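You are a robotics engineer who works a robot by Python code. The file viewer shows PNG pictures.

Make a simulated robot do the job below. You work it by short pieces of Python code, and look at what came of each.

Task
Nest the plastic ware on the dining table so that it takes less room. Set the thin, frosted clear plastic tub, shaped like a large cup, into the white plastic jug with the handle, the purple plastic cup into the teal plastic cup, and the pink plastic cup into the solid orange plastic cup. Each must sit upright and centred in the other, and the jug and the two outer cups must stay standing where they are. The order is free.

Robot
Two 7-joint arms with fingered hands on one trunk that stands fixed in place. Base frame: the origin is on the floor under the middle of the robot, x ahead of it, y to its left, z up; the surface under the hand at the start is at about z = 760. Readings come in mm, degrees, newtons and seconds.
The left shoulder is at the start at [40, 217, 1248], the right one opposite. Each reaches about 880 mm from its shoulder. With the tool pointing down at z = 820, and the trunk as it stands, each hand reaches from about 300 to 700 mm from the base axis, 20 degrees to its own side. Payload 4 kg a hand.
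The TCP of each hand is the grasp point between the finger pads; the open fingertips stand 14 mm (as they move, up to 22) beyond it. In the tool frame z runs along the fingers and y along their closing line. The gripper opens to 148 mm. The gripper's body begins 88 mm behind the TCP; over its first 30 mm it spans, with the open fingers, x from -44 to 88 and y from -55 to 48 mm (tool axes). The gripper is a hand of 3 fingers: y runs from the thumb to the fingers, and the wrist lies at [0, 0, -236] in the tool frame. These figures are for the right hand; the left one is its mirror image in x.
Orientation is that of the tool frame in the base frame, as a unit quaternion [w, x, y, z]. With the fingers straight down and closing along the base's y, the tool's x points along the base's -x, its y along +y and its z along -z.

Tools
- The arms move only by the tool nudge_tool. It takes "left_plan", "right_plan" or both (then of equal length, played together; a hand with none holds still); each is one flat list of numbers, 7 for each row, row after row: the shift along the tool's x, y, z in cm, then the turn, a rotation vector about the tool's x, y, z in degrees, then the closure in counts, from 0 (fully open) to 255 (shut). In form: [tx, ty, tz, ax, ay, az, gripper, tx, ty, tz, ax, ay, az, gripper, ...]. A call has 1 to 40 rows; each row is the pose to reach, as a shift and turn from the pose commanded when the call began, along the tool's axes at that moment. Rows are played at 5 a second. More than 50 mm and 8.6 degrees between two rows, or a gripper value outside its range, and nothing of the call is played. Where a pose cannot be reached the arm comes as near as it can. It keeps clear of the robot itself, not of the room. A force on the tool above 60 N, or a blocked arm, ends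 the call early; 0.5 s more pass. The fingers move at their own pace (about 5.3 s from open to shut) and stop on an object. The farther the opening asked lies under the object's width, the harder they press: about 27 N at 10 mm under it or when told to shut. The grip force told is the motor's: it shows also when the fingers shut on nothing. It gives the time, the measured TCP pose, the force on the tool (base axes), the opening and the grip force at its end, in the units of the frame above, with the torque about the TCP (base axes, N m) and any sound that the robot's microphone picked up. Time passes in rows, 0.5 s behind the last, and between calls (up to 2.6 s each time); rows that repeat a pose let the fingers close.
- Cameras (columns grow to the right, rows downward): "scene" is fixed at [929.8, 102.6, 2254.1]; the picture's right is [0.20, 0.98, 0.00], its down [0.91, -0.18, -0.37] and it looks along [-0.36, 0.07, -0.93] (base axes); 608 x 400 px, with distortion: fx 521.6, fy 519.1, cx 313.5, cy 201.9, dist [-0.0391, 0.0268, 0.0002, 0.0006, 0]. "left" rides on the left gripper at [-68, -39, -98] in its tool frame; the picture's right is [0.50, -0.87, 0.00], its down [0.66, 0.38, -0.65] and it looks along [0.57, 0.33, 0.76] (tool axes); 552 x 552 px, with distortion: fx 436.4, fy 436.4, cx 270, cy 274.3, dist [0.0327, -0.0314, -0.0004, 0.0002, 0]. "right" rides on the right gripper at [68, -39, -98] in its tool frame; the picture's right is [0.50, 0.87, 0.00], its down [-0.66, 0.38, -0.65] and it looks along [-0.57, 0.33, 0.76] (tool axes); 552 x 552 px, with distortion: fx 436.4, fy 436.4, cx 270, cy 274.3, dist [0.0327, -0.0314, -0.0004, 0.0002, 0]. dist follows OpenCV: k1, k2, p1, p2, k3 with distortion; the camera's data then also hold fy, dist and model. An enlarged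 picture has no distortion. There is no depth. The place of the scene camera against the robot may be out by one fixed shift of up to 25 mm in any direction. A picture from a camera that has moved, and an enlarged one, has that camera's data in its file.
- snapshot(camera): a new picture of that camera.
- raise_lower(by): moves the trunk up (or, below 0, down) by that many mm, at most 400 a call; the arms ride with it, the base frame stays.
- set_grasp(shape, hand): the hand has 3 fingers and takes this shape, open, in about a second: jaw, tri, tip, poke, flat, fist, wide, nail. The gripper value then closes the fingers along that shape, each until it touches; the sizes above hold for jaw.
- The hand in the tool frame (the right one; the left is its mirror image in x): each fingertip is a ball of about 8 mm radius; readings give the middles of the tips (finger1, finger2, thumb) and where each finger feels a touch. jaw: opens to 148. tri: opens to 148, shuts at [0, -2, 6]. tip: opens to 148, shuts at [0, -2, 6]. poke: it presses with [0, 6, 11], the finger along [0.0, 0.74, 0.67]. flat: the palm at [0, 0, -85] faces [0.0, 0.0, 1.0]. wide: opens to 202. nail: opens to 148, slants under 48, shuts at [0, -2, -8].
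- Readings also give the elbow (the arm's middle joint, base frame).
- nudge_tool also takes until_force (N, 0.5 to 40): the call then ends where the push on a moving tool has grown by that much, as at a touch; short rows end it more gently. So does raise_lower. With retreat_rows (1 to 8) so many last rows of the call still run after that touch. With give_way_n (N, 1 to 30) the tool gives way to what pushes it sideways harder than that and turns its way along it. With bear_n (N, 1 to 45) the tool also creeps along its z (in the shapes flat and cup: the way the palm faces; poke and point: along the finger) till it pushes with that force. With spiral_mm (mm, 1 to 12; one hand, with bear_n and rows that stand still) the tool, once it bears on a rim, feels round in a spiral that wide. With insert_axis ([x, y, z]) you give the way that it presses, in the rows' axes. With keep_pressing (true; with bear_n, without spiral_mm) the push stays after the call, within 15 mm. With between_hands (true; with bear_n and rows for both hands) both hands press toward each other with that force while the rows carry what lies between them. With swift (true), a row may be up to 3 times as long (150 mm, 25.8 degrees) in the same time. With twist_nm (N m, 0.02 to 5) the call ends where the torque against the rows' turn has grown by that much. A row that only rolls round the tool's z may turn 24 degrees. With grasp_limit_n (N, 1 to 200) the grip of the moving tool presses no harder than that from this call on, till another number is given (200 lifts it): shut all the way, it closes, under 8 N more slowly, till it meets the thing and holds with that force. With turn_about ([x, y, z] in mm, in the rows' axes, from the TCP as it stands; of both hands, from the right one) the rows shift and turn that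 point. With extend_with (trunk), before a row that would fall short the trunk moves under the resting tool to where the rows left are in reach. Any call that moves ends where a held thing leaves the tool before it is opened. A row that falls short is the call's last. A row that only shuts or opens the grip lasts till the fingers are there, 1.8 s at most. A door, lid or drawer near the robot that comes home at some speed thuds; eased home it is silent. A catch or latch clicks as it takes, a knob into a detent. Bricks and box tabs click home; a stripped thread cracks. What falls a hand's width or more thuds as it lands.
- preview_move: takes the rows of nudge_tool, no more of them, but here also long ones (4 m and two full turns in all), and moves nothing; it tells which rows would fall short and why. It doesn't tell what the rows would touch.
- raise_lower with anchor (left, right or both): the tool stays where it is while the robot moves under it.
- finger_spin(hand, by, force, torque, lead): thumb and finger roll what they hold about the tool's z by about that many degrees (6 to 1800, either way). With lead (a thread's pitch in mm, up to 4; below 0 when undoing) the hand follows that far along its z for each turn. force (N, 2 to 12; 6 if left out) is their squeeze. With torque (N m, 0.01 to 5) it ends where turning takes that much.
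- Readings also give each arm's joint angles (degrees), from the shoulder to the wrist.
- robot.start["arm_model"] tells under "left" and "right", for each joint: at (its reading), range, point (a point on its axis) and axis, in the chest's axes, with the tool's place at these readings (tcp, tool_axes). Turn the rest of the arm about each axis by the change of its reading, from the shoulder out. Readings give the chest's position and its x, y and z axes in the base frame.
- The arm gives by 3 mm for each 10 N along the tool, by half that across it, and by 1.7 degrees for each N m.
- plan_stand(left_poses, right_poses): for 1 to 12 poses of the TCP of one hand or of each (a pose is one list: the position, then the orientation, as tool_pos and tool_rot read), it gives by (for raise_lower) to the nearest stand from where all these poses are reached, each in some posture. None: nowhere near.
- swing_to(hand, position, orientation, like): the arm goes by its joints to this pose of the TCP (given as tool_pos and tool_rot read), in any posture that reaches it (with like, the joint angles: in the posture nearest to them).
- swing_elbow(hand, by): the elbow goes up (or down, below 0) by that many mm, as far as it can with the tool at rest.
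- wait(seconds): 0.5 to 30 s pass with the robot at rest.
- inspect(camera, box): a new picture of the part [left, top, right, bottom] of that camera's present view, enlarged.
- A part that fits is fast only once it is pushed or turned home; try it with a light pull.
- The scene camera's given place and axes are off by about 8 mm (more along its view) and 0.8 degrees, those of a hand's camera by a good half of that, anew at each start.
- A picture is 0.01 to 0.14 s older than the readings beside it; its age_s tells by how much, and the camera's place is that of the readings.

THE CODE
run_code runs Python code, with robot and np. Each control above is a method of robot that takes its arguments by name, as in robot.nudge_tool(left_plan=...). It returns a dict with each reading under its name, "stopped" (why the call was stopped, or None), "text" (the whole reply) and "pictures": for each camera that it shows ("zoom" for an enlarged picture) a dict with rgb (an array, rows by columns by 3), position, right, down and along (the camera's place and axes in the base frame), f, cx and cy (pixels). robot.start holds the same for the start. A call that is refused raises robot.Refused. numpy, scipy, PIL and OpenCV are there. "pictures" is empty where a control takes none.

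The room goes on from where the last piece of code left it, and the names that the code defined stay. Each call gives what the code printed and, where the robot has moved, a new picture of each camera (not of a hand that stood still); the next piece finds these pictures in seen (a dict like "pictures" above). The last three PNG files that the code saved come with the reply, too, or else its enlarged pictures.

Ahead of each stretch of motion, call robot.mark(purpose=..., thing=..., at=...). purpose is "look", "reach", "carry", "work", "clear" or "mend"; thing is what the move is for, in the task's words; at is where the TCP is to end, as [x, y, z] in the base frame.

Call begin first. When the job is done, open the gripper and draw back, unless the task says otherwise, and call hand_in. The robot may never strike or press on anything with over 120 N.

Request:
begin()

```text
The code runs in /workdir/runs/start0.
t: 0.0
left_tool_pos: [486.2, 419.2, 1146.5]
left_tool_rot: [-0.001, 0.002, 1.0, 0.0]
left_ft_force: [0.3, 0.9, -0.3]
left_wrist_torque: [0.0, -0.01, 0.01]
left_grip_width: 148.1
left_grasp_force: 0.0
left_shape: jaw
left_fingertips: [[-70.2, 41.3, 5.6], [71.1, 41.2, 6.0], [-0.1, -82.1, 7.0]]
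left_joint angles: [96.4, -12.5, 73.4, 89.6, -43.9, -137.8, 63.2]
left_elbow: [401.1, 166.9, 1298.6]
right_tool_pos: [517.0, -71.2, 1135.6]
right_tool_rot: [-0.001, -0.001, 1.0, -0.001]
right_ft_force: [-0.1, 0.5, -0.1]
right_wrist_torque: [0.0, 0.0, -0.03]
right_grip_width: 148.0
right_grasp_force: 0.0
right_shape: jaw
right_fingertips: [[71.2, 40.9, 6.2], [-71.3, 41.3, 5.5], [0.3, -82.1, 6.1]]
right_joint angles: [100.0, 20.2, -81.8, 87.9, -126.3, 127.3, 114.0]
right_elbow: [389.3, -314.0, 1308.8]
trunk travel left (down, up): [-418.0, 88.0]
chest position: [7.7, -0.4, 1246.5]
chest axes: [[1.0, 0.0, -0.0052], [0.0, 1.0, -0.0003], [0.0052, 0.0003, 1.0]]
at 0 s; pictures: scene, right, left
```

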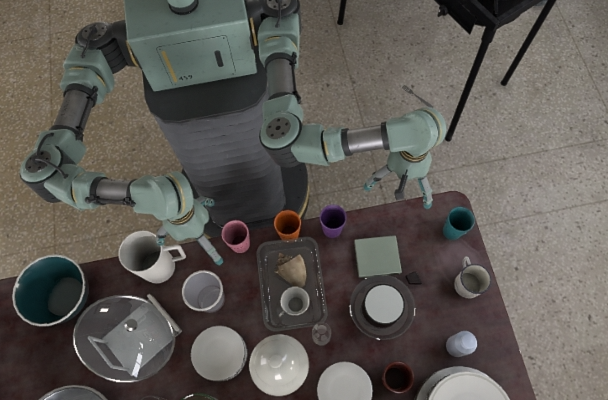

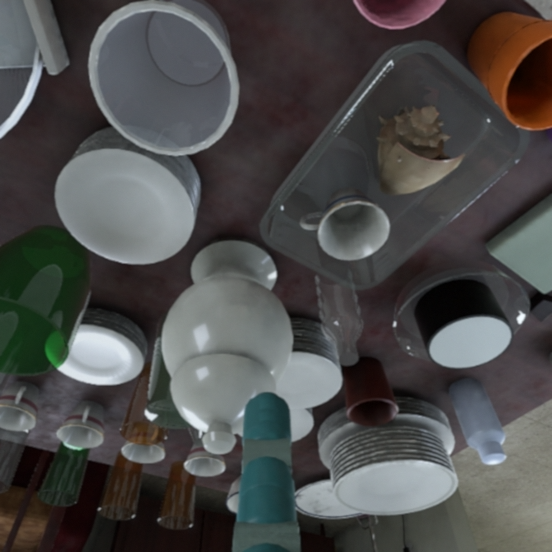

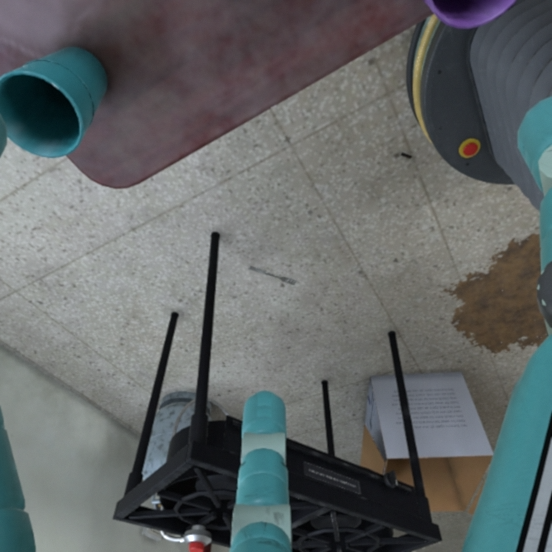

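```python
s=robot.start
print(s.keys())
for k,v in s['pictures'].items():
    print(k,{a:b for a,b in v.items() if a!='rgb'})
print(s['arm_model'])
from PIL import Image
r=robot.inspect(camera='scene',box=[105,200,265,330])
z1=r['pictures']['zoom']; print({a:b for a,b in z1.items() if a!='rgb'}, z1['rgb'].shape)
r=robot.inspect(camera='scene',box=[210,180,370,290])
z2=r['pictures']['zoom']; print({a:b for a,b in z2.items() if a!='rgb'}, z2['rgb'].shape)
r=robot.inspect(camera='scene',box=[400,180,520,310])
z3=r['pictures']['zoom']; print({a:b for a,b in z3.items() if a!='rgb'}, z3['rgb'].shape)
```

```text
dict_keys(['stopped', 'text', 't', 'left_tool_pos', 'left_tool_rot', 'left_ft_force', 'left_wrist_torque', 'left_grip_width', 'left_grasp_force', 'left_shape', 'left_fingertips', 'left_joint angles', 'left_elbow', 'right_tool_pos', 'right_tool_rot', 'right_ft_force', 'right_wrist_torque', 'right_grip_width', 'right_grasp_force', 'right_shape', 'right_fingertips', 'right_joint angles', 'right_elbow', 'trunk travel left (down, up)', 'chest position', 'chest axes', 'pictures', 'arm_model'])
scene {'position': array([ 929.8,  102.6, 2254.1]), 'right': array([0.1967, 0.9805, 0.    ]), 'down': array([ 0.9104, -0.1826, -0.3713]), 'along': array([-0.364 ,  0.073 , -0.9285]), 'f': 521.6, 'cx': 313.5, 'cy': 201.9, 'fy': 519.1, 'dist': array([-0.0391,  0.0268,  0.0002,  0.0006,  0.    ]), 'model': 'radial', 'age_s': 0.102}
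right {'position': array([ 448.5, -111.3, 1233.5]), 'right': array([-0.4995,  0.8663,  0.0016]), 'down': array([0.6572, 0.3778, 0.6522]), 'along': array([ 0.5644,  0.3269, -0.758 ]), 'f': 436.4, 'cx': 270.0, 'cy': 274.3, 'fy': 436.4, 'dist': array([ 0.0327, -0.0314, -0.0004,  0.0002,  0.    ]), 'model': 'radial', 'age_s': 0.104}
left {'position': array([ 553.2,  380.2, 1243.8]), 'right': array([-5.003e-01, -8.658e-01,  1.000e-04]), 'down': array([-0.6533,  0.3776,  0.6562]), 'along': array([-0.5681,  0.3282, -0.7547]), 'f': 436.4, 'cx': 270.0, 'cy': 274.3, 'fy': 436.4, 'dist': array([ 0.0327, -0.0314, -0.0004,  0.0002,  0.    ]), 'model': 'radial', 'age_s': 0.102}
{'left': {'at': [96.37, -12.45, 73.44, 89.65, -43.87, -137.78, 63.21], 'range': [[-66.0, 170.0], [-23.0, 147.0], [-147.0, 147.0], [2.0, 144.0], [-164.0, 164.0], [-164.0, 164.0], [-172.0, 172.0]], 'point': [[33.5, 146.1, 1.0], [33.5, 216.2, 1.1], [139.8, 192.6, 13.5], [392.9, 165.6, 51.7], [437.9, 242.0, 82.4], [471.5, 418.5, 140.6], [472.0, 418.6, 85.6]], 'axis': [[0.0, -1.0, -0.0003], [-0.1161, -0.0003, 0.9932], [-0.9699, 0.2157, -0.1133], [-0.1723, -0.2785, 0.9448], [-0.1782, -0.9346, -0.308], [0.3847, -0.7742, 0.5026], [-0.009, -0.0014, 1.0]], 'slides': [False, False, False, False, False, False, False], 'tcp': [473.6, 418.8, -95.1], 'tool_axes': [[-1.0, 0.0014, -0.009], [0.0014, 1.0, 0.0014], [0.009, 0.0014, -1.0]]}, 'right': {'at': [99.97, 20.24, -81.76, 87.94, -126.34, 127.29, 114.04], 'range': [[-66.0, 170.0], [-23.0, 147.0], [-147.0, 147.0], [2.0, 144.0], [-164.0, 164.0], [-164.0, 164.0], [-172.0, 172.0]], 'point': [[33.5, -146.8, 1.0], [33.5, -216.9, 0.9], [134.7, -254.8, 19.3], [380.1, -315.4, 68.1], [438.1, -245.4, 91.4], [503.1, -72.5, 130.7], [503.6, -72.4, 75.7]], 'axis': [[0.0, -1.0, -0.0003], [0.1783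, 0.0003, -0.984], [0.9232, -0.346, 0.1672], [-0.2252, -0.1347, 0.965], [0.3444, 0.9155, 0.2081], [-0.3479, 0.7915, -0.5026], [0.009, 0.001, -1.0]], 'slides': [False, False, False, False, False, False, False], 'tcp': [505.2, -72.2, -105.0], 'tool_axes': [[-1.0, 0.0004, -0.009], [0.0004, 1.0, 0.001], [0.009, 0.001, -1.0]]}}
{'position': array([ 929.8,  102.6, 2254.1]), 'right': array([0.1967, 0.9805, 0.    ]), 'down': array([ 0.9104, -0.1826, -0.3713]), 'along': array([-0.364 ,  0.073 , -0.9285]), 'f': 1572.6, 'cx': 693.8, 'cy': 5.7, 'age_s': 0.102} (397, 608, 3)
{'position': array([ 929.8,  102.6, 2254.1]), 'right': array([0.1967, 0.9805, 0.    ]), 'down': array([ 0.9104, -0.1826, -0.3713]), 'along': array([-0.364 ,  0.073 , -0.9285]), 'f': 1867.7, 'cx': 388.5, 'cy': 78.9, 'age_s': 0.102} (397, 608, 3)
{'position': array([ 929.8,  102.6, 2254.1]), 'right': array([0.1967, 0.9805, 0.    ]), 'down': array([ 0.9104, -0.1826, -0.3713]), 'along': array([-0.364 ,  0.073 , -0.9285]), 'f': 1574.6, 'cx': -140.3, 'cy': 66.8, 'age_s': 0.102} (397, 608, 3)
at 0 s; pictures: 002_zoom.png, 003_zoom.png, 004_zoom.png
```

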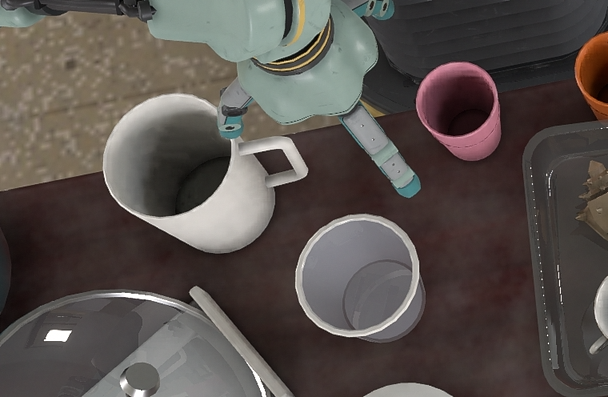

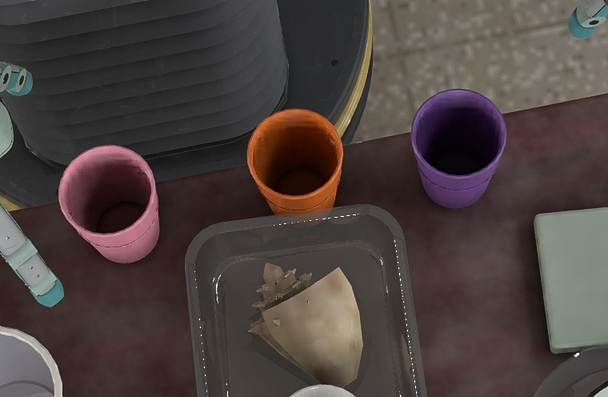

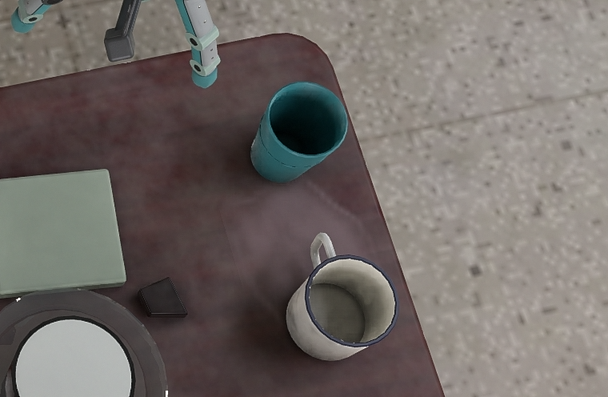

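```python
import cv2, pickle
Z={}
def zoom(name,cam,box):
    r=robot.inspect(camera=cam,box=box); z=r['pictures']['zoom']; Z[name]=z
    print(name,{a:(np.round(b,3).tolist() if not isinstance(b,str) else b) for a,b in z.items() if a in('f','cx','cy')}, z['rgb'].shape)
    return z
zoom('s_jug','scene',[100,222,205,292])
zoom('s_tub','scene',[160,262,250,322])
zoom('r_tub','right',[70,0,260,190])
```

```text
s_jug {'f': 2915.7, 'cx': 1208.9, 'cy': -113.1} (397, 608, 3)
s_tub {'f': 3404.3, 'cx': 1015.1, 'cy': -394.7} (397, 608, 3)
r_tub {'f': 1275.6, 'cx': 580.9, 'cy': 795.8} (552, 552, 3)
at 0 s; pictures: 005_zoom.png, 006_zoom.png, 007_zoom.png
```

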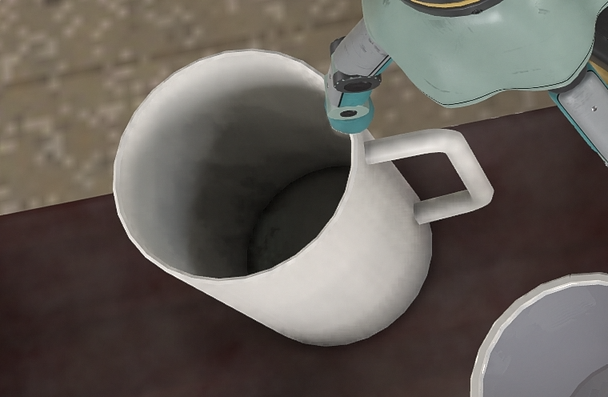

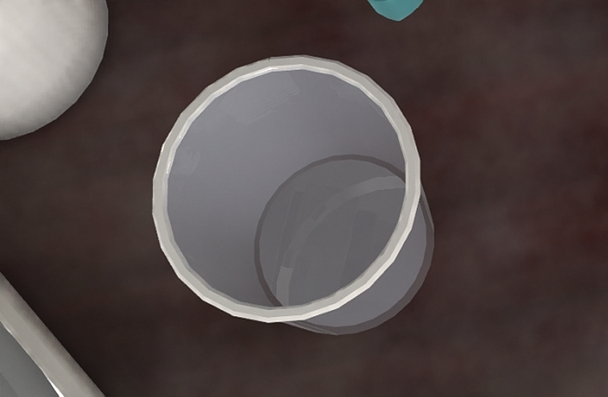

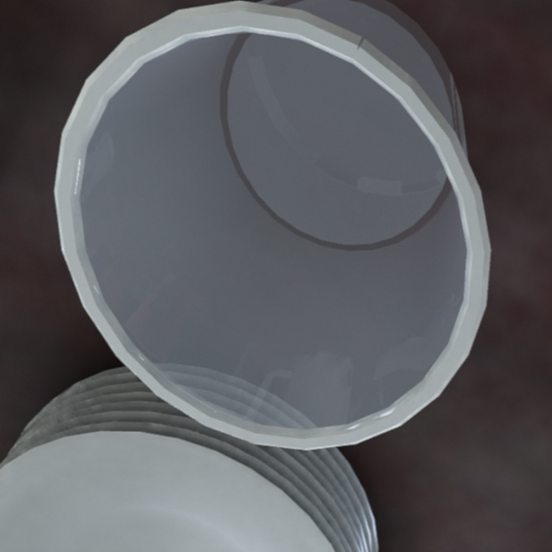

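```python
zoom('s_pink','scene',[215,200,310,262])
zoom('s_purple','scene',[270,192,365,254])
zoom('s_teal','scene',[412,192,507,254])
```

```text
s_pink {'f': 3312.6, 'cx': 628.5, 'cy': 12.2} (397, 608, 3)
s_purple {'f': 3321.5, 'cx': 278.5, 'cy': 63.2} (397, 608, 3)
s_teal {'f': 3308.1, 'cx': -625.1, 'cy': 63.4} (397, 608, 3)
at 0 s; pictures: 008_zoom.png, 009_zoom.png, 010_zoom.png
```

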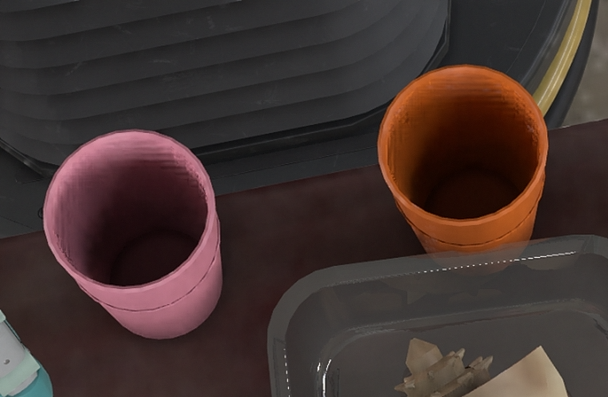

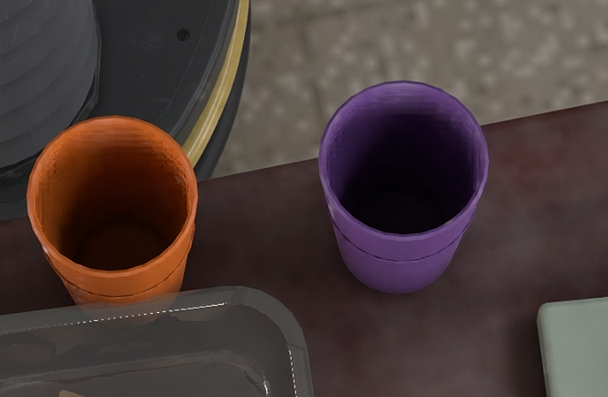

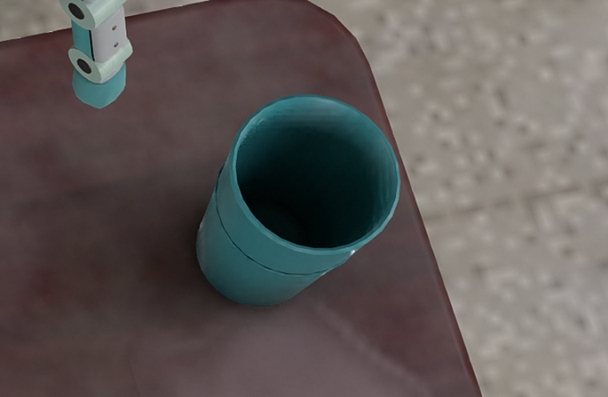

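```python
zoom('l_teal','left',[0,30,140,170])
zoom('r_orange','right',[412,0,552,140])
zoom('r_pink','right',[330,0,470,140])
```

```text
l_teal {'f': 1732.9, 'cx': 1063.9, 'cy': 962.1} (552, 552, 3)
r_orange {'f': 1728.9, 'cx': -557.3, 'cy': 1078.7} (552, 552, 3)
r_pink {'f': 1731.9, 'cx': -235.9, 'cy': 1079.8} (552, 552, 3)
at 0 s; pictures: 011_zoom.png, 012_zoom.png, 013_zoom.png
```

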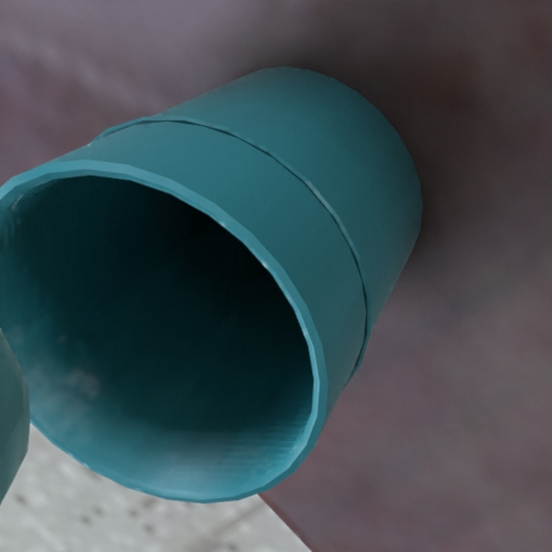

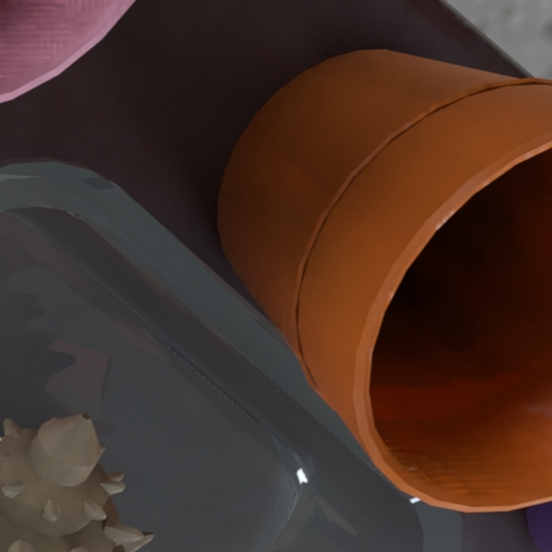

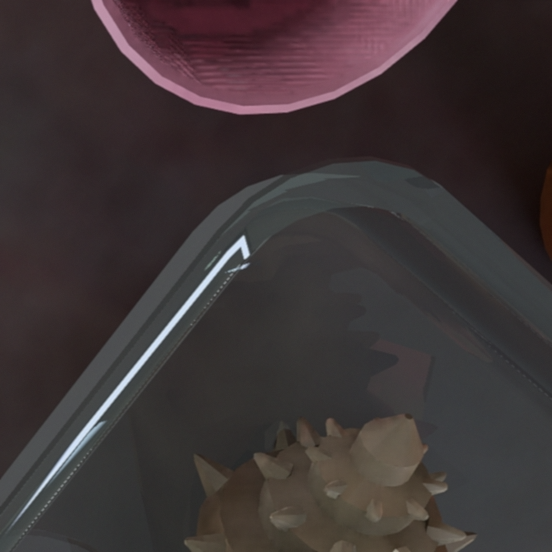

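```python
zoom('l_purple','left',[400,0,540,140])
from scipy.optimize import least_squares
from scipy.spatial.transform import Rotation as Rot
def rays(p,uv):
    uv=np.array(uv,float).reshape(-1,2)
    fy=p.get('fy',p['f'])
    if 'dist' in p:
        K=np.array([[p['f'],0,p['cx']],[0,fy,p['cy']],[0,0,1]])
        n=cv2.undistortPoints(uv.reshape(-1,1,2),K,np.array(p['dist'],float)).reshape(-1,2)
    else:
        n=np.c_[(uv[:,0]-p['cx'])/p['f'],(uv[:,1]-p['cy'])/fy]
    d=n[:,:1]*p['right']+n[:,1:]*p['down']+p['along']
    return d/np.linalg.norm(d,axis=1,keepdims=True)
def onz(p,uv,z,off=np.zeros(3)):
    d=rays(p,uv); o=p['position']+off
    return o+d*((z-o[2])/d[:,2:3])
def proj(p,P,off=np.zeros(3)):
    P=np.array(P,float).reshape(-1,3)-p['position']-off
    c=np.c_[P@p['right'],P@p['down'],P@p['along']]
    n=c[:,:2]/c[:,2:]
    if 'dist' in p:
        k1,k2,p1,p2,k3=p['dist']; r2=(n**2).sum(1); x,y=n.T
        f=1+k1*r2+k2*r2**2+k3*r2**3
        n=np.c_[x*f+2*p1*x*y+p2*(r2+2*x*x), y*f+p1*(r2+2*y*y)+2*p2*x*y]
    return np.c_[n[:,0]*p['f']+p['cx'],n[:,1]*p.get('fy',p['f'])+p['cy']]
def circ2(P):
    A=np.c_[2*P[:,0],2*P[:,1],np.ones(len(P))]; b=(P[:,:2]**2).sum(1)
    s=np.linalg.lstsq(A,b,rcond=None)[0]; r=np.sqrt(s[2]+s[0]**2+s[1]**2)
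    return s[0],s[1],r,np.std(np.hypot(P[:,0]-s[0],P[:,1]-s[1]))
pts={
 ('tub','s_tub'):[(302,55),(363,72),(407,121),(421,175),(412,230),(378,283),(325,313),(271,322),(215,307),(172,267),(153,208),(163,145),(200,94),(245,66)],
 ('tub','r_tub'):[(241,1),(181,9),(127,36),(85,80),(62,134),(55,190),(62,250),(82,305),(117,358),(163,399),(208,428),(260,445),(312,449),(365,441),(413,415),(453,375),(478,320),(491,252),(484,197),(461,141),(420,86),(364,38),(305,12)],
 ('teal','s_teal'):[(310,95),(355,107),(388,142),(400,185),(388,222),(360,246),(322,255),(280,244),(246,215),(230,175),(237,137),(268,105)],
 ('teal','l_teal'):[(14,177),(50,163),(86,160),(132,166),(180,183),(226,211),(268,249),(302,296),(322,345),(328,395),(318,438),(296,470),(260,493),(214,502),(165,497),(120,484),(75,460),(35,428)],
 ('pink','s_pink'):[(135,129),(180,142),(208,175),(216,210),(205,250),(178,279),(130,294),(85,283),(55,255),(43,215),(53,177),(85,143)],
 ('pink','r_pink'):[(92,0),(104,30),(128,62),(160,87),(197,105),(243,114),(288,110),(335,96),(380,73),(421,42),(456,2)],
 ('orange','s_pink'):[(463,65),(510,78),(540,110),(548,145),(535,190),(505,216),(462,226),(420,215),(390,185),(378,145),(388,106),(420,76)],
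 ('orange','r_orange'):[(550,143),(505,164),(460,196),(420,232),(385,280),(363,330),(355,380),(357,425),(378,467),(415,496),(470,511),(525,509)],
 ('purple','s_purple'):[(402,80),(450,93),(480,125),(489,160),(477,202),(447,230),(403,241),(360,230),(330,200),(319,160),(329,120),(360,91)],
 ('jug','s_jug'):[(246,49),(200,57),(160,83),(130,122),(115,165),(116,210),(138,250),(175,273),(220,281),(265,273),(305,250),(335,215),(351,175),(353,140),(322,76),(285,55)],
}
for (n,v),uv in pts.items():
    for z in ([860,880,900] if n!='jug' else [920,950,980]):
        print(n,v,z,np.round(circ2(onz(Z[v],uv,z)),1))
```

```text
l_purple {'f': 1730.9, 'cx': -510.8, 'cy': 1079.4} (552, 552, 3)
tub s_tub 860 [ 5.777e+02 -1.333e+02  5.550e+01  3.000e-01]
tub s_tub 880 [ 5.828e+02 -1.299e+02  5.470e+01  3.000e-01]
tub s_tub 900 [ 5.878e+02 -1.265e+02  5.390e+01  3.000e-01]
tub r_tub 860 [ 5.933e+02 -1.265e+02  6.040e+01  3.000e-01]
tub r_tub 880 [ 5.856e+02 -1.257e+02  5.710e+01  3.000e-01]
tub r_tub 900 [ 5.778e+02 -1.249e+02  5.390e+01  3.000e-01]
teal s_teal 860 [5.184e+02 6.145e+02 3.800e+01 3.000e-01]
teal s_teal 880 [5.243e+02 6.072e+02 3.740e+01 3.000e-01]
teal s_teal 900 [5.302e+02 5.998e+02 3.690e+01 3.000e-01]
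teal l_teal 860 [5.260e+02 6.325e+02 3.870e+01 1.000e-01]
teal l_teal 880 [5.274e+02 6.193e+02 3.660e+01 1.000e-01]
teal l_teal 900 [5.288e+02 6.062e+02 3.460e+01 1.000e-01]
pink s_pink 860 [ 4.327e+02 -2.280e+01  3.830e+01  4.000e-01]
pink s_pink 880 [ 4.398e+02 -2.100e+01  3.780e+01  3.000e-01]
pink s_pink 900 [ 4.47e+02 -1.92e+01  3.72e+01  3.00e-01]
pink r_pink 860 [ 4.325e+02 -1.090e+01  4.020e+01  2.000e-01]
pink r_pink 880 [ 4.333e+02 -1.630e+01  3.810e+01  2.000e-01]
pink r_pink 900 [ 4.342e+02 -2.170e+01  3.590e+01  2.000e-01]
orange s_pink 860 [4.312e+02 1.274e+02 3.810e+01 4.000e-01]
orange s_pink 880 [4.383e+02 1.271e+02 3.750e+01 4.000e-01]
orange s_pink 900 [4.455e+02 1.267e+02 3.700e+01 4.000e-01]
orange r_orange 860 [4.343e+02 1.469e+02 3.860e+01 4.000e-01]
orange r_orange 880 [4.351e+02 1.331e+02 3.660e+01 4.000e-01]
orange r_orange 900 [4.358e+02 1.193e+02 3.450e+01 3.000e-01]
purple s_purple 860 [4.398e+02 2.579e+02 3.820e+01 2.000e-01]
purple s_purple 880 [4.468e+02 2.557e+02 3.770e+01 2.000e-01]
purple s_purple 900 [4.539e+02 2.535e+02 3.710e+01 2.000e-01]
jug s_jug 920 [ 454.4 -274.3   57.     0.5]
jug s_jug 950 [ 465.1 -265.9   55.8    0.5]
jug s_jug 980 [ 475.8 -257.4   54.5    0.5]
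at 0 s; pictures: 014_zoom.png
```

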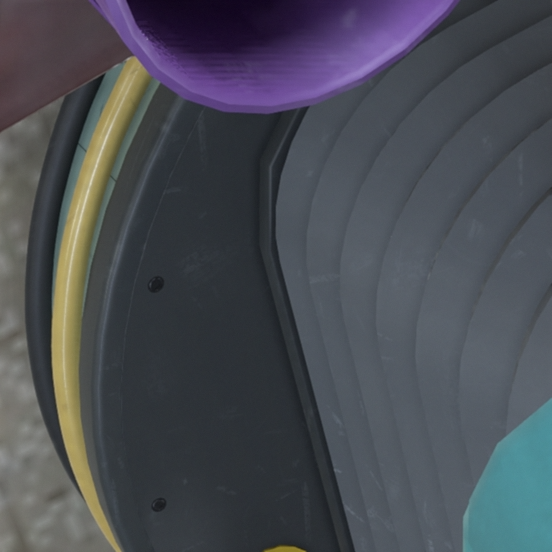

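```python
def Rq(q): return Rot.from_quat([q[1],q[2],q[3],q[0]])
def tips(r,h):
    return np.array(r[h+'_tool_pos'])+Rq(r[h+'_tool_rot']).apply(np.array(r[h+'_fingertips']))
def show(z,P,name,off=np.zeros(3),col=(255,0,0),rad=2,scale=1):
    im=np.ascontiguousarray(z['rgb']).copy()
    if scale!=1: im=cv2.resize(im,None,fx=scale,fy=scale,interpolation=cv2.INTER_CUBIC)
    for u,v in proj(z,P,off):
        cv2.circle(im,(int(round((u+.5)*scale-.5)),int(round((v+.5)*scale-.5))),rad,col,-1)
    Image.fromarray(im).save(name)
zoom('s_lh','scene',[350,155,445,217]); zoom('s_rh','scene',[135,190,250,272])
show(Z['s_lh'],tips(s,'left'),'a.png',scale=2); show(Z['s_rh'],tips(s,'right'),'b.png',scale=2)
print(proj(Z['s_lh'],tips(s,'left')),proj(Z['s_rh'],tips(s,'right')))
bot={('tub','s_tub'):[(345,154),(300,165),(268,195),(254,245),(263,285),(295,322),(340,334),(390,320),(422,285),(434,240),(425,203),(390,165)],
('tub','r_tub'):[(233,45),(220,90),(226,145),(255,200),(300,237),(355,251),(405,240),(440,210)],
('jug','s_jug'):[(431,235),(427,275),(405,312),(370,337),(330,346),(295,341)],
('pink','s_pink'):[(135,333),(160,339),(190,332),(212,312),(222,285)],
('purple','s_purple'):[(355,277),(375,290),(398,294),(425,287),(445,268)],
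('teal','s_teal'):[(196,245),(202,272),(225,297),(255,306),(280,303)],
('teal','l_teal'):[(262,70),(290,67),(330,77),(370,103),(402,142),(420,185),(421,228)]}
for (n,v),uv in bot.items():
    print(n,v,np.round(circ2(onz(Z[v],uv,762)),1))
pts[('purple','l_purple')]=[(110,10),(127,47),(152,76),(187,99),(225,111),(268,113),(312,104),(358,86),(403,59),(440,22)]
for z in (860,870,880): print(z,np.round(circ2(onz(Z['l_purple'],pts[('purple','l_purple')],z)),1))
```

```text
s_lh {'f': 3317.0, 'cx': -231.1, 'cy': 300.3} (397, 608, 3)
s_rh {'f': 2497.8, 'cx': 885.8, 'cy': 57.6} (397, 608, 3)
[[537.95634756 323.26491088]
 [433.454185   -19.89620294]
 [158.72324454 209.98607983]] [[420.20497577  59.98317913]
 [461.10804802 339.19470397]
 [180.12399041 245.16773129]]
tub s_tub [ 582.4 -128.6   39.7    0.7]
tub r_tub [ 5.825e+02 -1.255e+02  4.060e+01  1.000e-01]
jug s_jug [ 4.586e+02 -2.690e+02  4.900e+01  2.000e-01]
pink s_pink [ 4.363e+02 -2.100e+01  2.730e+01  1.000e-01]
purple s_purple [444.2 256.8  26.9   0. ]
teal s_teal [5.215e+02 6.100e+02 2.720e+01 1.000e-01]
teal l_teal [5.267e+02 6.249e+02 2.800e+01 1.000e-01]
860 [4.417e+02 2.698e+02 3.920e+01 2.000e-01]
870 [4.446e+02 2.727e+02 3.820e+01 2.000e-01]
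880 [4.475e+02 2.755e+02 3.720e+01 2.000e-01]
at 0 s; pictures: a.png, b.png
```

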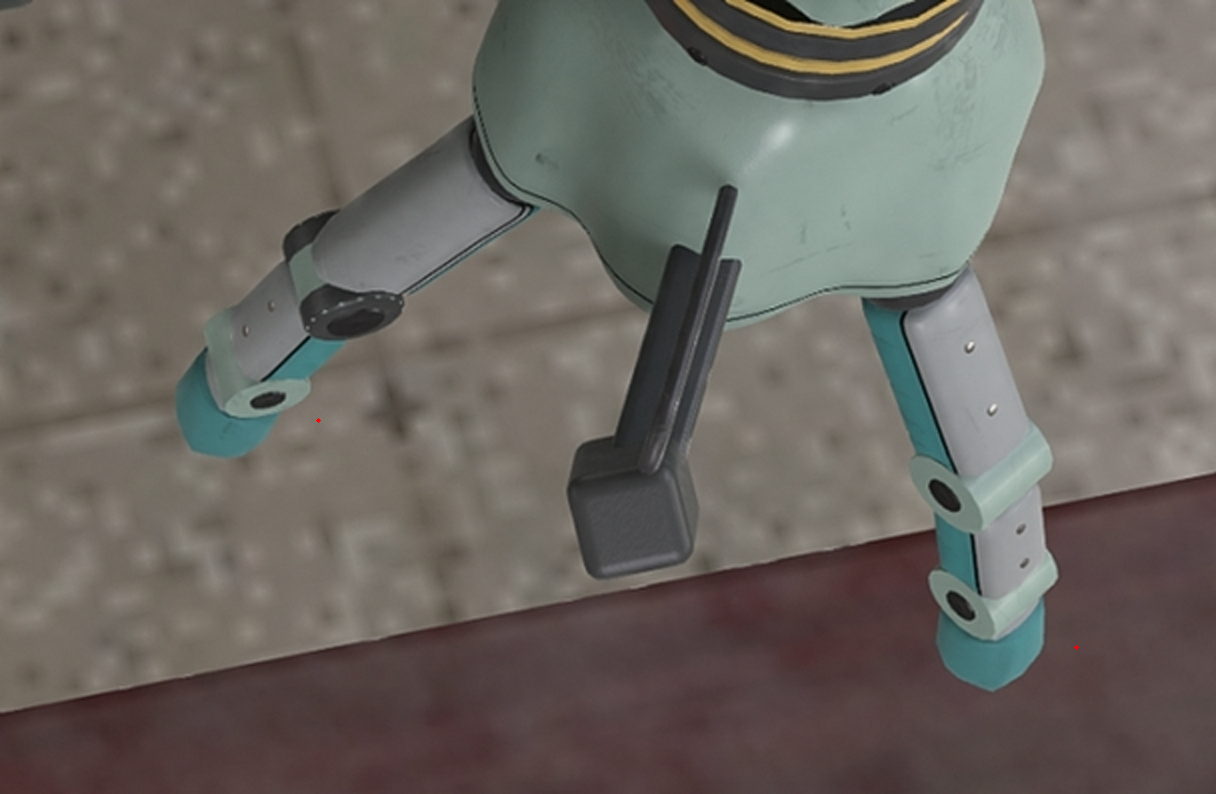

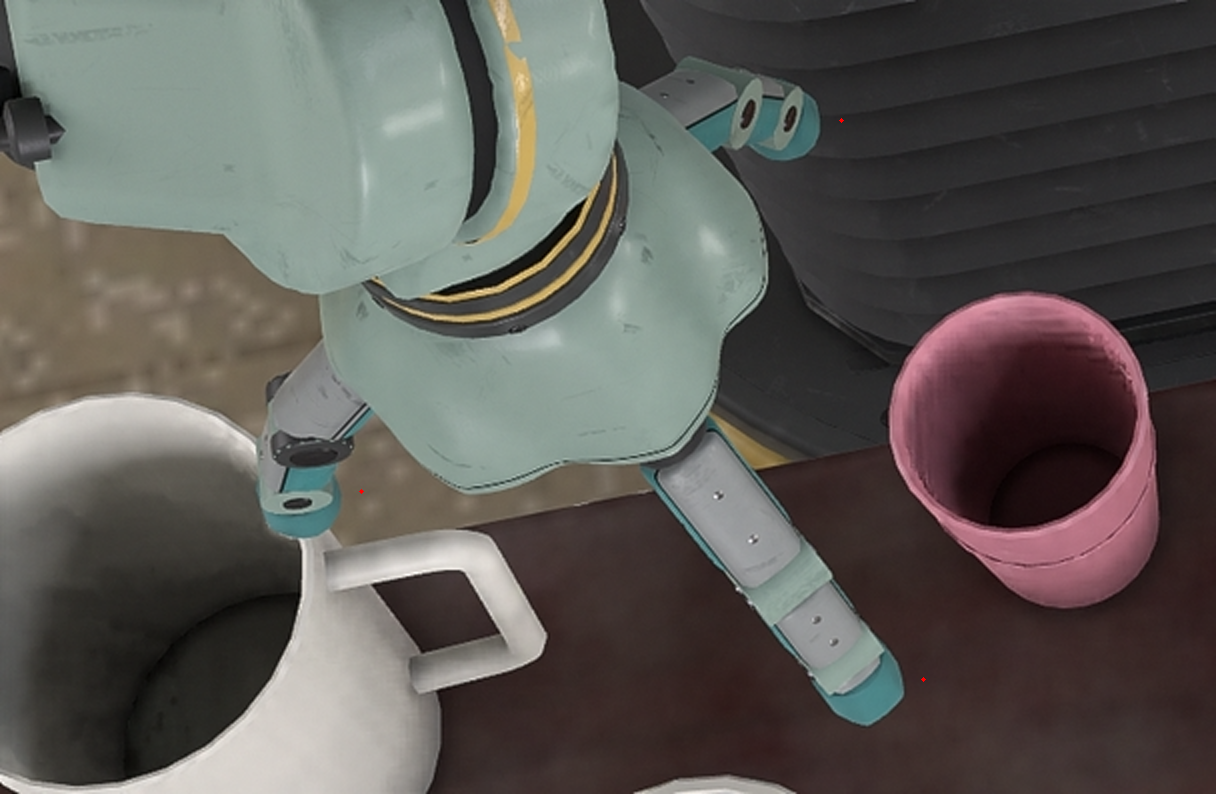

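```python
# metadata for views
META={}
for k in Z:
    cam={'s':'scene','l':'left','r':'right'}[k[0]]; META[k]=cam
TIPOBS=[('s_lh',tips(s,'left')[0],(495,321)),('s_lh',tips(s,'left')[2],(114,205)),
        ('s_rh',tips(s,'right')[0],(391.5,61)),('s_rh',tips(s,'right')[1],(432,342.5)),('s_rh',tips(s,'right')[2],(150.5,249))]
def corr(p,e):
    A=np.array([p['right'],p['down'],p['along']]).T
    U,_,Vt=np.linalg.svd(A); A=U@Vt
    q=dict(p); q['position']=p['position']+A@e[:3]
    B=A@Rot.from_rotvec(np.radians(e[3:])).as_matrix()
    q['right'],q['down'],q['along']=B.T
    return q
names=['pink','orange','purple','teal','tub','jug']
def unpack(x):
    E={'scene':x[0:6],'left':x[6:12],'right':x[12:18]}
    C={n:x[18+2*i:20+2*i] for i,n in enumerate(names)}
    G={'cup':x[30:33],'tub':x[33:36],'jug':x[36:39]}  # ztop, rtop, rbot
    return E,C,G,x[39]
x0=np.r_[np.zeros(18),435,-15,435,138,445,272,527,624,583,-125,460,-262,875,37.5,27,890,55,40,935,56,49,760]
def kind(n): return n if n in('tub','jug') else 'cup'
EXTRA=[]
def res(x):
    E,C,G,zt=unpack(x); R=[]
    R+=list(E['scene'][:3]/14)+list(E['scene'][3:]/0.6)
    for h in('left','right'): R+=list(E[h][:3]/3)+list(E[h][3:]/0.35)
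    R.append((zt-760)/5)
    for (n,v),uv in pts.items():
        p=corr(Z[v],E[META[v]]); g=G[kind(n)]
        P=onz(p,uv,g[0]); R+=list((np.hypot(*(P[:,:2]-C[n]).T)-g[1])/(1.2 if META[v]=='scene' else 1.0))
    for (n,v),uv in bot.items():
        p=corr(Z[v],E[META[v]]); g=G[kind(n)]
        P=onz(p,uv,zt+2); R+=list((np.hypot(*(P[:,:2]-C[n]).T)-g[2])/1.5)
    for v,P,uv in TIPOBS:
        p=corr(Z[v],E[META[v]]); d=rays(p,uv)[0]; w=P-p['position']; R+=list((w-d*(w@d))/1.5)
    for f in EXTRA: R+=list(f(E,C,G,zt))
    return np.array(R)
def fit():
    global E,C,G,zt,sol
    sol=least_squares(res,x0); E,C,G,zt=unpack(sol.x)
    sd=np.sqrt(np.diag(np.linalg.inv(sol.jac.T@sol.jac))); sE,sC,sG,sz=unpack(sd)
    print('cost',sol.cost,'n',len(sol.fun),'table',round(zt,1),round(sz,1))
    for D,S in((E,sE),(C,sC),(G,sG)):
        for k in D: print(k,np.round(D[k],2),np.round(S[k],1))
np.set_printoptions(suppress=True,linewidth=160)
fit()
```

```text
cost 23.391204808099168 n 234 table 761.7 3.1
scene [17.98 -8.5  -5.03 -0.39 -0.13  0.4 ] [4.6 4.5 3.1 0.2 0.2 0.1]
left [ 0.76 -1.68 -4.18  0.1   0.06 -0.29] [2.1 1.9 2.1 0.3 0.2 0.2]
right [ 2.57  0.1  10.45 -0.31  0.14 -0.1 ] [1.7 2.2 1.6 0.2 0.2 0.2]
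pink [439.76  -9.06] [1.5 1.2]
orange [439.61 140.97] [1.5 1.1]
purple [449.1  270.32] [1.5 1.2]
teal [529.74 623.53] [1.8 2.2]
tub [ 586.6  -117.74] [1.4 1.3]
jug [ 461.28 -257.84] [2.7 2.5]
cup [872.43  37.71  28.18] [2.6 0.2 0.7]
tub [886.11  54.94  39.84] [2.7 0.3 0.4]
jug [937.68  56.57  48.96] [6.7 0.5 2.1]
at 0 s; pictures: none, as the robot has not moved
```

```python
DOWN=Rq([0,0,1,0])
def ori(yaw): return Rot.from_euler('z',yaw,degrees=True)*DOWN
def quat(R): x,y,z,w=R.as_quat(); return [w,x,y,z]
CMD={h:[np.array(s[h+'_tool_pos'],float),Rq(s[h+'_tool_rot']),0.0] for h in('left','right')}
def rows_for(h,poses):
    p0,R0,_=CMD[h]; out=[]
    for p,R,g in poses:
        out+=list(R0.inv().apply(np.array(p,float)-p0)/10)+list(np.degrees((R0.inv()*R).as_rotvec()))+[float(g)]
    return [float(v) for v in out]
def preview(h,poses):
    r=robot.preview_move(**{h+'_plan':rows_for(h,poses)}); print(r['text']); return r
_=preview('left',[([449,270,960],ori(0),0),([449,270,866],ori(0),0),([449,270,1000],ori(0),0),([530,623,1000],ori(0),0),([530,623,940],ori(0),0),([530,623,885],ori(0),0)])
_=preview('right',[([440,-9,960],ori(0),0),([440,-9,866],ori(0),0),([440,-9,1000],ori(0),0),([440,141,1000],ori(0),0),([440,141,885],ori(0),0),([440,141,980],ori(0),0),([587,-118,980],ori(0),0),([587,-118,880],ori(0),0),([587,-118,1090],ori(0),0),([461,-258,1090],ori(0),0),([461,-258,950],ori(0),0)])
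print(robot.plan_stand(left_poses=[[530,623,885]+quat(ori(0)),[530,623,1000]+quat(ori(0)),[449,270,866]+quat(ori(0))])['text'])
```

```text
left hand would fall short: row 3 (row 3: the arm would meet the robot's body; short by 45.0 mm and 0.0 degrees; another posture of the arm reaches the last pose; with extend_with the robot looks for a place from which the rows are in reach)
left fingertips at the last pose, as now bent (base frame): [[599.0, 664.0, 880.0], [457.0, 664.0, 880.0], [528.0, 541.0, 880.0]]
right hand would fall short: row 4, 5, 6, 7 (row 4: the arm would meet the other arm; short by 61.0 mm and 0.0 degrees; another posture of the arm reaches the last pose; with extend_with the robot looks for a place from which the rows are in reach)
right fingertips at the last pose, as now bent (base frame): [[389.0, -217.0, 945.0], [531.0, -217.0, 945.0], [459.0, -340.0, 945.0]]
by: None
at 0 s; pictures: scene
```

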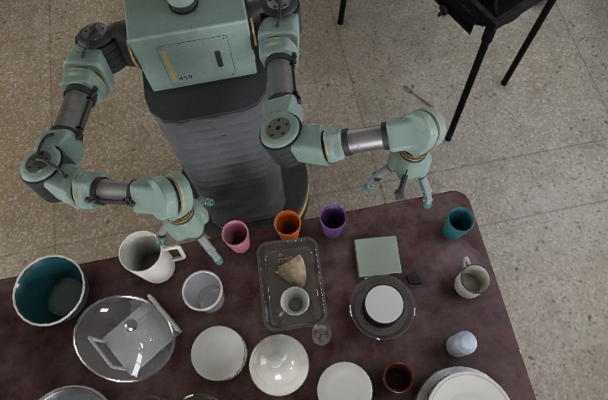

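```python
AM=s['arm_model']; CH=np.array(s['chest position']); CA=np.array(s['chest axes'])
def fk(h,q,ch=None):
    m=AM[h]; ch=CH if ch is None else ch
    Rm=np.eye(3); t=np.zeros(3); P=[]
    for i in range(7):
        pt=np.array(m['point'][i]); P.append(Rm@pt+t)
        Ri=Rot.from_rotvec(np.array(m['axis'][i])*np.radians(q[i]-m['at'][i])).as_matrix()
        t=t+Rm@(pt-Ri@pt); Rm=Rm@Ri
    tcp=Rm@np.array(m['tcp'])+t; A=Rm@np.array(m['tool_axes']).T
    return ch+CA.T@tcp, Rot.from_matrix(CA.T@A), ch+np.array(P)@CA
for h in('left','right'):
    p,R,P=fk(h,AM[h]['at']); print(p,np.round(quat(R),3)); print(np.round(P))
q=np.array(AM['left']['at'],float)
for e in (2,5,10,15,20,25,30,40):
    q[3]=e; P=fk('left',q)[2]; print(e,np.linalg.norm(P[5]-P[1]))
for z in (885,940,1000):
    print(z,np.linalg.norm(np.array([530,623,z+236])-P[1]))
```

```text
[ 480.80548  418.37147 1148.81164] [0.002 0.001 1.    0.001]
[[  41.  146. 1247.]
 [  41.  216. 1247.]
 [ 148.  192. 1259.]
 [ 401.  165. 1296.]
 [ 446.  242. 1327.]
 [ 480.  418. 1385.]
 [ 480.  418. 1330.]]
[ 512.354    -72.6315  1138.89462] [0.002 0.    1.    0.   ]
[[  41. -147. 1247.]
 [  41. -217. 1247.]
 [ 143. -255. 1265.]
 [ 388. -316. 1313.]
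 [ 446. -246. 1336.]
 [ 511.  -73. 1375.]
 [ 512.  -73. 1320.]]
2 643.9143011876392
5 644.9831055189975
10 645.7999444719286
15 645.4099438480795
20 643.8138855121528
25 641.0149739453146
30 637.0188336150056
40 625.4694360110155
885 648.6127554762633
940 640.1748223466078
1000 636.286484507184
at 0 s; pictures: none, as the robot has not moved
```

```python
from scipy.spatial.transform import Slerp
LAST=s
def upd(r):
    global LAST
    LAST=r
    for h in('left','right'):
        if h+'_tool_pos' in r:
            CMD[h][0]=np.array(r[h+'_tool_pos'],float); CMD[h][1]=Rq(r[h+'_tool_rot'])
def curve(W,rad=60):
    W=[np.array(w,float) for w in W]; out=[W[0]]
    for i in range(1,len(W)-1):
        a,b,c=W[i-1],W[i],W[i+1]
        la,lc=np.linalg.norm(a-b),np.linalg.norm(c-b)
        ra=min(rad,la*(0.5 if i>1 else 0.8)); rc=min(rad,lc*(0.5 if i<len(W)-2 else 0.8))
        p=b+(a-b)/la*ra; q=b+(c-b)/lc*rc
        for t in np.linspace(0,1,20): out.append((1-t)**2*p+2*t*(1-t)*b+t*t*q)
    out.append(W[-1]); out=np.array(out)
    return out,np.r_[0,np.cumsum(np.linalg.norm(np.diff(out,axis=0),axis=1))]
def path(st,W,R1=None,g1=None,step=30,rad=60,nmin=2):
    p0,R0,g0=st; R1=R0 if R1 is None else R1; g1=g0 if g1 is None else g1
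    P,L=curve([p0]+list(W),rad); ang=np.degrees((R0.inv()*R1).magnitude())
    n=int(max(nmin,np.ceil(1.5*L[-1]/step),np.ceil(1.5*ang/7.5),np.ceil(abs(g1-g0)/9.0)))
    sl=Slerp([0,1],Rot.concatenate([R0,R1])); out=[]
    for i in range(1,n+1):
        t=i/n; u=t*t*(3-2*t)
        out.append((np.array([np.interp(u*L[-1],L,P[:,k]) for k in range(3)]),sl(u),g0+(g1-g0)*t))
    return out
def brief(r,h):
    print('stopped:',r['stopped'])
    for k in r:
        if k.startswith(h+'_') or k in('t','chest position') or 'sound' in k: print(' ',k,r[k])
def go(h,poses,**kw):
    r=robot.nudge_tool(**{h+'_plan':rows_for(h,poses)},**kw); upd(r); CMD[h][2]=poses[-1][2]; brief(r,h); return r
A=path(CMD['left'],[[449,270,990],[449,270,866]],ori(-30),50,step=45)
B=path(A[-1],[[449,270,930],[520,560,1005],[530,623,1000]],step=45)
Cc=path(B[-1],[[530,623,885]],step=45)
print(len(A),len(B),len(Cc))
r=preview('left',A+B+Cc); print(r.keys())
```

```text
12 14 4
left hand would fall short: row 6, 7, 8, 9, 10, 11, 12, 13, 14, 15, 16 (row 6: joint 2, 6 at its end (1 is at the shoulder); short by 32.0 mm and 3.0 degrees; another posture of the arm reaches the last pose; with extend_with the robot looks for a place from which the rows are in reach)
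left fingertips at the last pose, as now bent (base frame): [[610.0, 623.0, 880.0], [487.0, 694.0, 880.0], [487.0, 552.0, 880.0]]
dict_keys(['stopped', 'text', 'left hand would fall short', 'left fingertips at the last pose, as now bent (base frame)', 'pictures'])
at 0 s; pictures: scene
```

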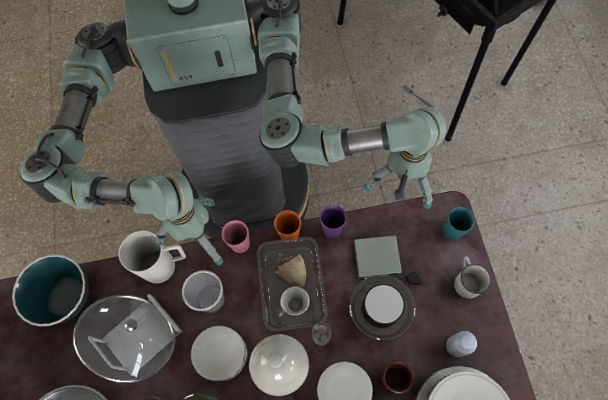

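```python
def swivel(h,q,ch=None):
    P=fk(h,q,ch)[2]; a=P[5]-P[1]; a/=np.linalg.norm(a); e=P[3]-P[1]; e-=a*(e@a)
    up=np.array([0,0,1.])-a*a[2]; up/=np.linalg.norm(up); side=np.cross(up,a)*(1 if h=='left' else -1)
    return np.degrees(np.arctan2(e@side,e@up))
def ik(h,p,R,sw,q0,ch=None):
    def f(q):
        a,b,_=fk(h,q,ch)
        return np.r_[a-p,np.degrees((b*R.inv()).as_rotvec())*5,(swivel(h,q,ch)-sw)*1.0,(q-q0)*1e-3]
    o=least_squares(f,np.array(q0,float)); return o.x,np.sqrt(2*o.cost)
print(swivel('left',AM['left']['at']),swivel('right',AM['right']['at']))
for name,p in (('purple hover',[449,270,980]),('purple',[449,270,866]),('teal hover',[526,623,1000])):
    q=np.array(AM['left']['at'],float); print(name)
    for sw in range(-80,101,20):
        q,c=ik('left',np.array(p,float),ori(-30),sw,q); print(sw,np.round(q),round(c,1),np.round(fk('left',q)[2][3]))
```

```text
-100.5243310377371 93.65162464863772
purple hover
-80 [ 95. -38. 103. 113. -61. -95.  14.] 0.1 [ 347.   15. 1268.]
-60 [111. -32. 126. 113. -79. -72.   7.] 0.0 [ 349.   45. 1347.]
-40 [122. -21. 145. 113. -97. -50.   6.] 0.0 [ 347.   99. 1412.]
-20 [ 129.   -8.  161.  113. -124.  -31.   17.] 0.0 [ 341.  172. 1454.]
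0 [ 132.    6.  175.  113. -174.  -22.   58.] 0.1 [ 331.  254. 1468.]
20 [ 132.   20.  189.  113. -220.  -31.  104.] 0.1 [ 319.  336. 1454.]
40 [ 127.   34.  205.  113. -237.  -50.  125.] 0.0 [ 306.  408. 1412.]
60 [ 116.   46.  226.  113. -242.  -72.  138.] 0.0 [ 294.  462. 1347.]
80 [  97.   53.  254.  113. -242.  -95.  148.] 0.0 [ 284.  489. 1268.]
100 [  73.   53.  287.  113. -237. -120.  159.] 0.0 [ 278.  488. 1184.]
purple
-80 [ 81. -36. 105. 107. -51. -86.  11.] 0.1 [ 349.   25. 1191.]
-60 [ 96. -30. 128. 107. -67. -65.   0.] 0.0 [ 371.   56. 1263.]
-40 [106. -19. 147. 107. -82. -43.  -7.] 0.0 [ 384.  110. 1321.]
-20 [ 112.   -7.  162.  107. -103.  -23.   -5.] 0.0 [ 388.  181. 1360.]
0 [ 115.    7.  177.  107. -178.   -9.   55.] 0.1 [ 382.  261. 1373.]
20 [ 114.   21.  191.  107. -246.  -23.  122.] 0.1 [ 367.  340. 1360.]
40 [ 109.   34.  208.  107. -256.  -43.  134.] 0.0 [ 345.  407. 1321.]
60 [  97.   45.  230.  107. -258.  -65.  140.] 0.0 [ 317.  456. 1263.]
80 [  79.   51.  258.  107. -258.  -86.  144.] 0.0 [ 288.  480. 1191.]
100 [  57.   50.  290.  107. -257. -109.  149.] 0.0 [ 262.  477. 1115.]
teal hover
-80 [  92.   26.   99.   34.  -67. -104.   33.] 0.1 [ 358.  401. 1252.]
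-60 [ 97.  27. 116.  34. -90. -95.  32.] 0.0 [ 353.  407. 1272.]
-40 [ 102.   30.  133.   34. -112.  -89.   33.] 0.0 [ 344.  418. 1289.]
-20 [ 105.   34.  151.   34. -134.  -84.   37.] 0.0 [ 332.  432. 1300.]
0 [ 107.   39.  169.   34. -156.  -83.   44.] 0.0 [ 318.  449. 1303.]
20 [ 108.   44.  188.   34. -177.  -84.   51.] 0.0 [ 305.  465. 1300.]
40 [ 105.   48.  209.   34. -196.  -89.   59.] 0.0 [ 292.  479. 1289.]
60 [ 100.   52.  232.   34. -213.  -95.   66.] 0.0 [ 283.  490. 1272.]
80 [  93.   54.  258.   34. -228. -104.   71.] 0.0 [ 278.  495. 1252.]
100 [  84.   54.  284.   34. -243. -113.   76.] 0.0 [ 278.  495. 1230.]
at 0 s; pictures: none, as the robot has not moved
```

```python
q0=np.array(AM['left']['at'],float)
rng=np.array(AM['left']['range'])
for yaw in (-60,-30,0,30):
  for sw,init in ((-41,[120,-22,143,113,-95,-52,6]),(90,[85,53,-90,113,120,-105,150]),(90,[85,53,-90,113,-120,105,20]),(110,[60,50,-60,113,125,-135,160]),(110,[60,50,-60,113,-140,135,20])):
    q,c=ik('left',np.array([449,270,1030.]),ori(yaw),sw,np.array(init,float))
    T=[fk('left',q0+(q-q0)*t) for t in np.linspace(0,1,21)]
    P=np.array([t[0] for t in T]); a=P[-1]-P[0]; u=np.clip((P-P[0])@a/(a@a),0,1); dev=np.linalg.norm(P-P[0]-u[:,None]*a,axis=1).max()
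    tilt=max(np.degrees(np.arccos(-t[1].apply([0,0,1])[2])) for t in T)
    print(yaw,sw,np.round(q),bool(((q>rng[:,0])&(q<rng[:,1])).all()),'dev',round(dev),'minz',round(P[:,2].min()),'tilt',round(tilt),'elbow minz',round(min(t[2][3][2] for t in T)))
```

```text
-60 -41 [ 129.  -22.  144.  113. -103.  -56.  -18.] True dev 25 minz 1030 tilt 9 elbow minz 1296
-60 90 [  93.   54.  -91.  113.  128. -111.  125.] True dev 464 minz 1030 tilt 96 elbow minz 1260
-60 90 [  93.   54.  -91.  113. -124.  111. -127.] True dev 697 minz 1030 tilt 164 elbow minz 1260
-60 110 [  70.   50.  -59.  113.  139. -141.  143.] True dev 331 minz 1030 tilt 76 elbow minz 1177
-60 110 [  70.   50.  -59.  113. -150.  141. -146.] True dev 615 minz 1030 tilt 174 elbow minz 1177
-30 -41 [ 129.  -22.  144.  113. -103.  -56.   12.] True dev 25 minz 1030 tilt 9 elbow minz 1296
-30 90 [  93.   54.  -91.  113.  128. -111.  155.] True dev 464 minz 1030 tilt 96 elbow minz 1260
-30 90 [  93.   54.  -91.  113. -124.  111.  -97.] True dev 697 minz 1030 tilt 164 elbow minz 1260
-30 110 [  70.   50.  -59.  113.  139. -141.  173.] False dev 331 minz 1030 tilt 76 elbow minz 1177
-30 110 [  70.   50.  -59.  113. -150.  141. -116.] True dev 615 minz 1030 tilt 174 elbow minz 1177
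0 -41 [ 129.  -22.  144.  113. -103.  -56.   42.] True dev 25 minz 1030 tilt 9 elbow minz 1296
0 90 [  93.   54.  -91.  113.  128. -111.  185.] False dev 464 minz 1030 tilt 96 elbow minz 1260
0 90 [  93.   54.  -91.  113. -124.  111.  -67.] True dev 697 minz 1030 tilt 164 elbow minz 1260
0 110 [  70.   50.  -59.  113.  139. -141.  203.] False dev 331 minz 1030 tilt 76 elbow minz 1177
0 110 [  70.   50.  -59.  113. -150.  141.  -86.] True dev 615 minz 1030 tilt 174 elbow minz 1177
30 -41 [ 129.  -22.  144.  113. -103.  -56.   72.] True dev 25 minz 1030 tilt 9 elbow minz 1296
30 90 [  93.   54.  -91.  113.  128. -111.  215.] False dev 464 minz 1030 tilt 96 elbow minz 1260
30 90 [  93.   54.  -91.  113. -124.  111.  -37.] True dev 697 minz 1030 tilt 164 elbow minz 1260
30 110 [  70.   50.  -59.  113.  139. -141.  233.] False dev 331 minz 1030 tilt 76 elbow minz 1177
30 110 [  70.   50.  -59.  113. -150.  141.  -56.] True dev 615 minz 1030 tilt 174 elbow minz 1177
at 0 s; pictures: none, as the robot has not moved
```

```python
q,c=ik('left',np.array([446,270,960.]),ori(-30),-41.5,np.array([120,-22,143,113,-95,-52,6.])); print(np.round(q,1))
robot.mark(purpose='reach',thing='purple plastic cup',at=[449,270,866])
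try:
    r=robot.swing_to(hand='left',position=[449,270,960],orientation=[float(v) for v in quat(ori(-30))],like=[float(v) for v in q]); upd(r); print(r['text'])
except robot.Refused as e: print('refused',e)
```

```text
[119.1 -22.  144.3 113.  -92.1 -50.    2.2]
refused it found no way there; nothing moved
at 0 s; pictures: scene
```

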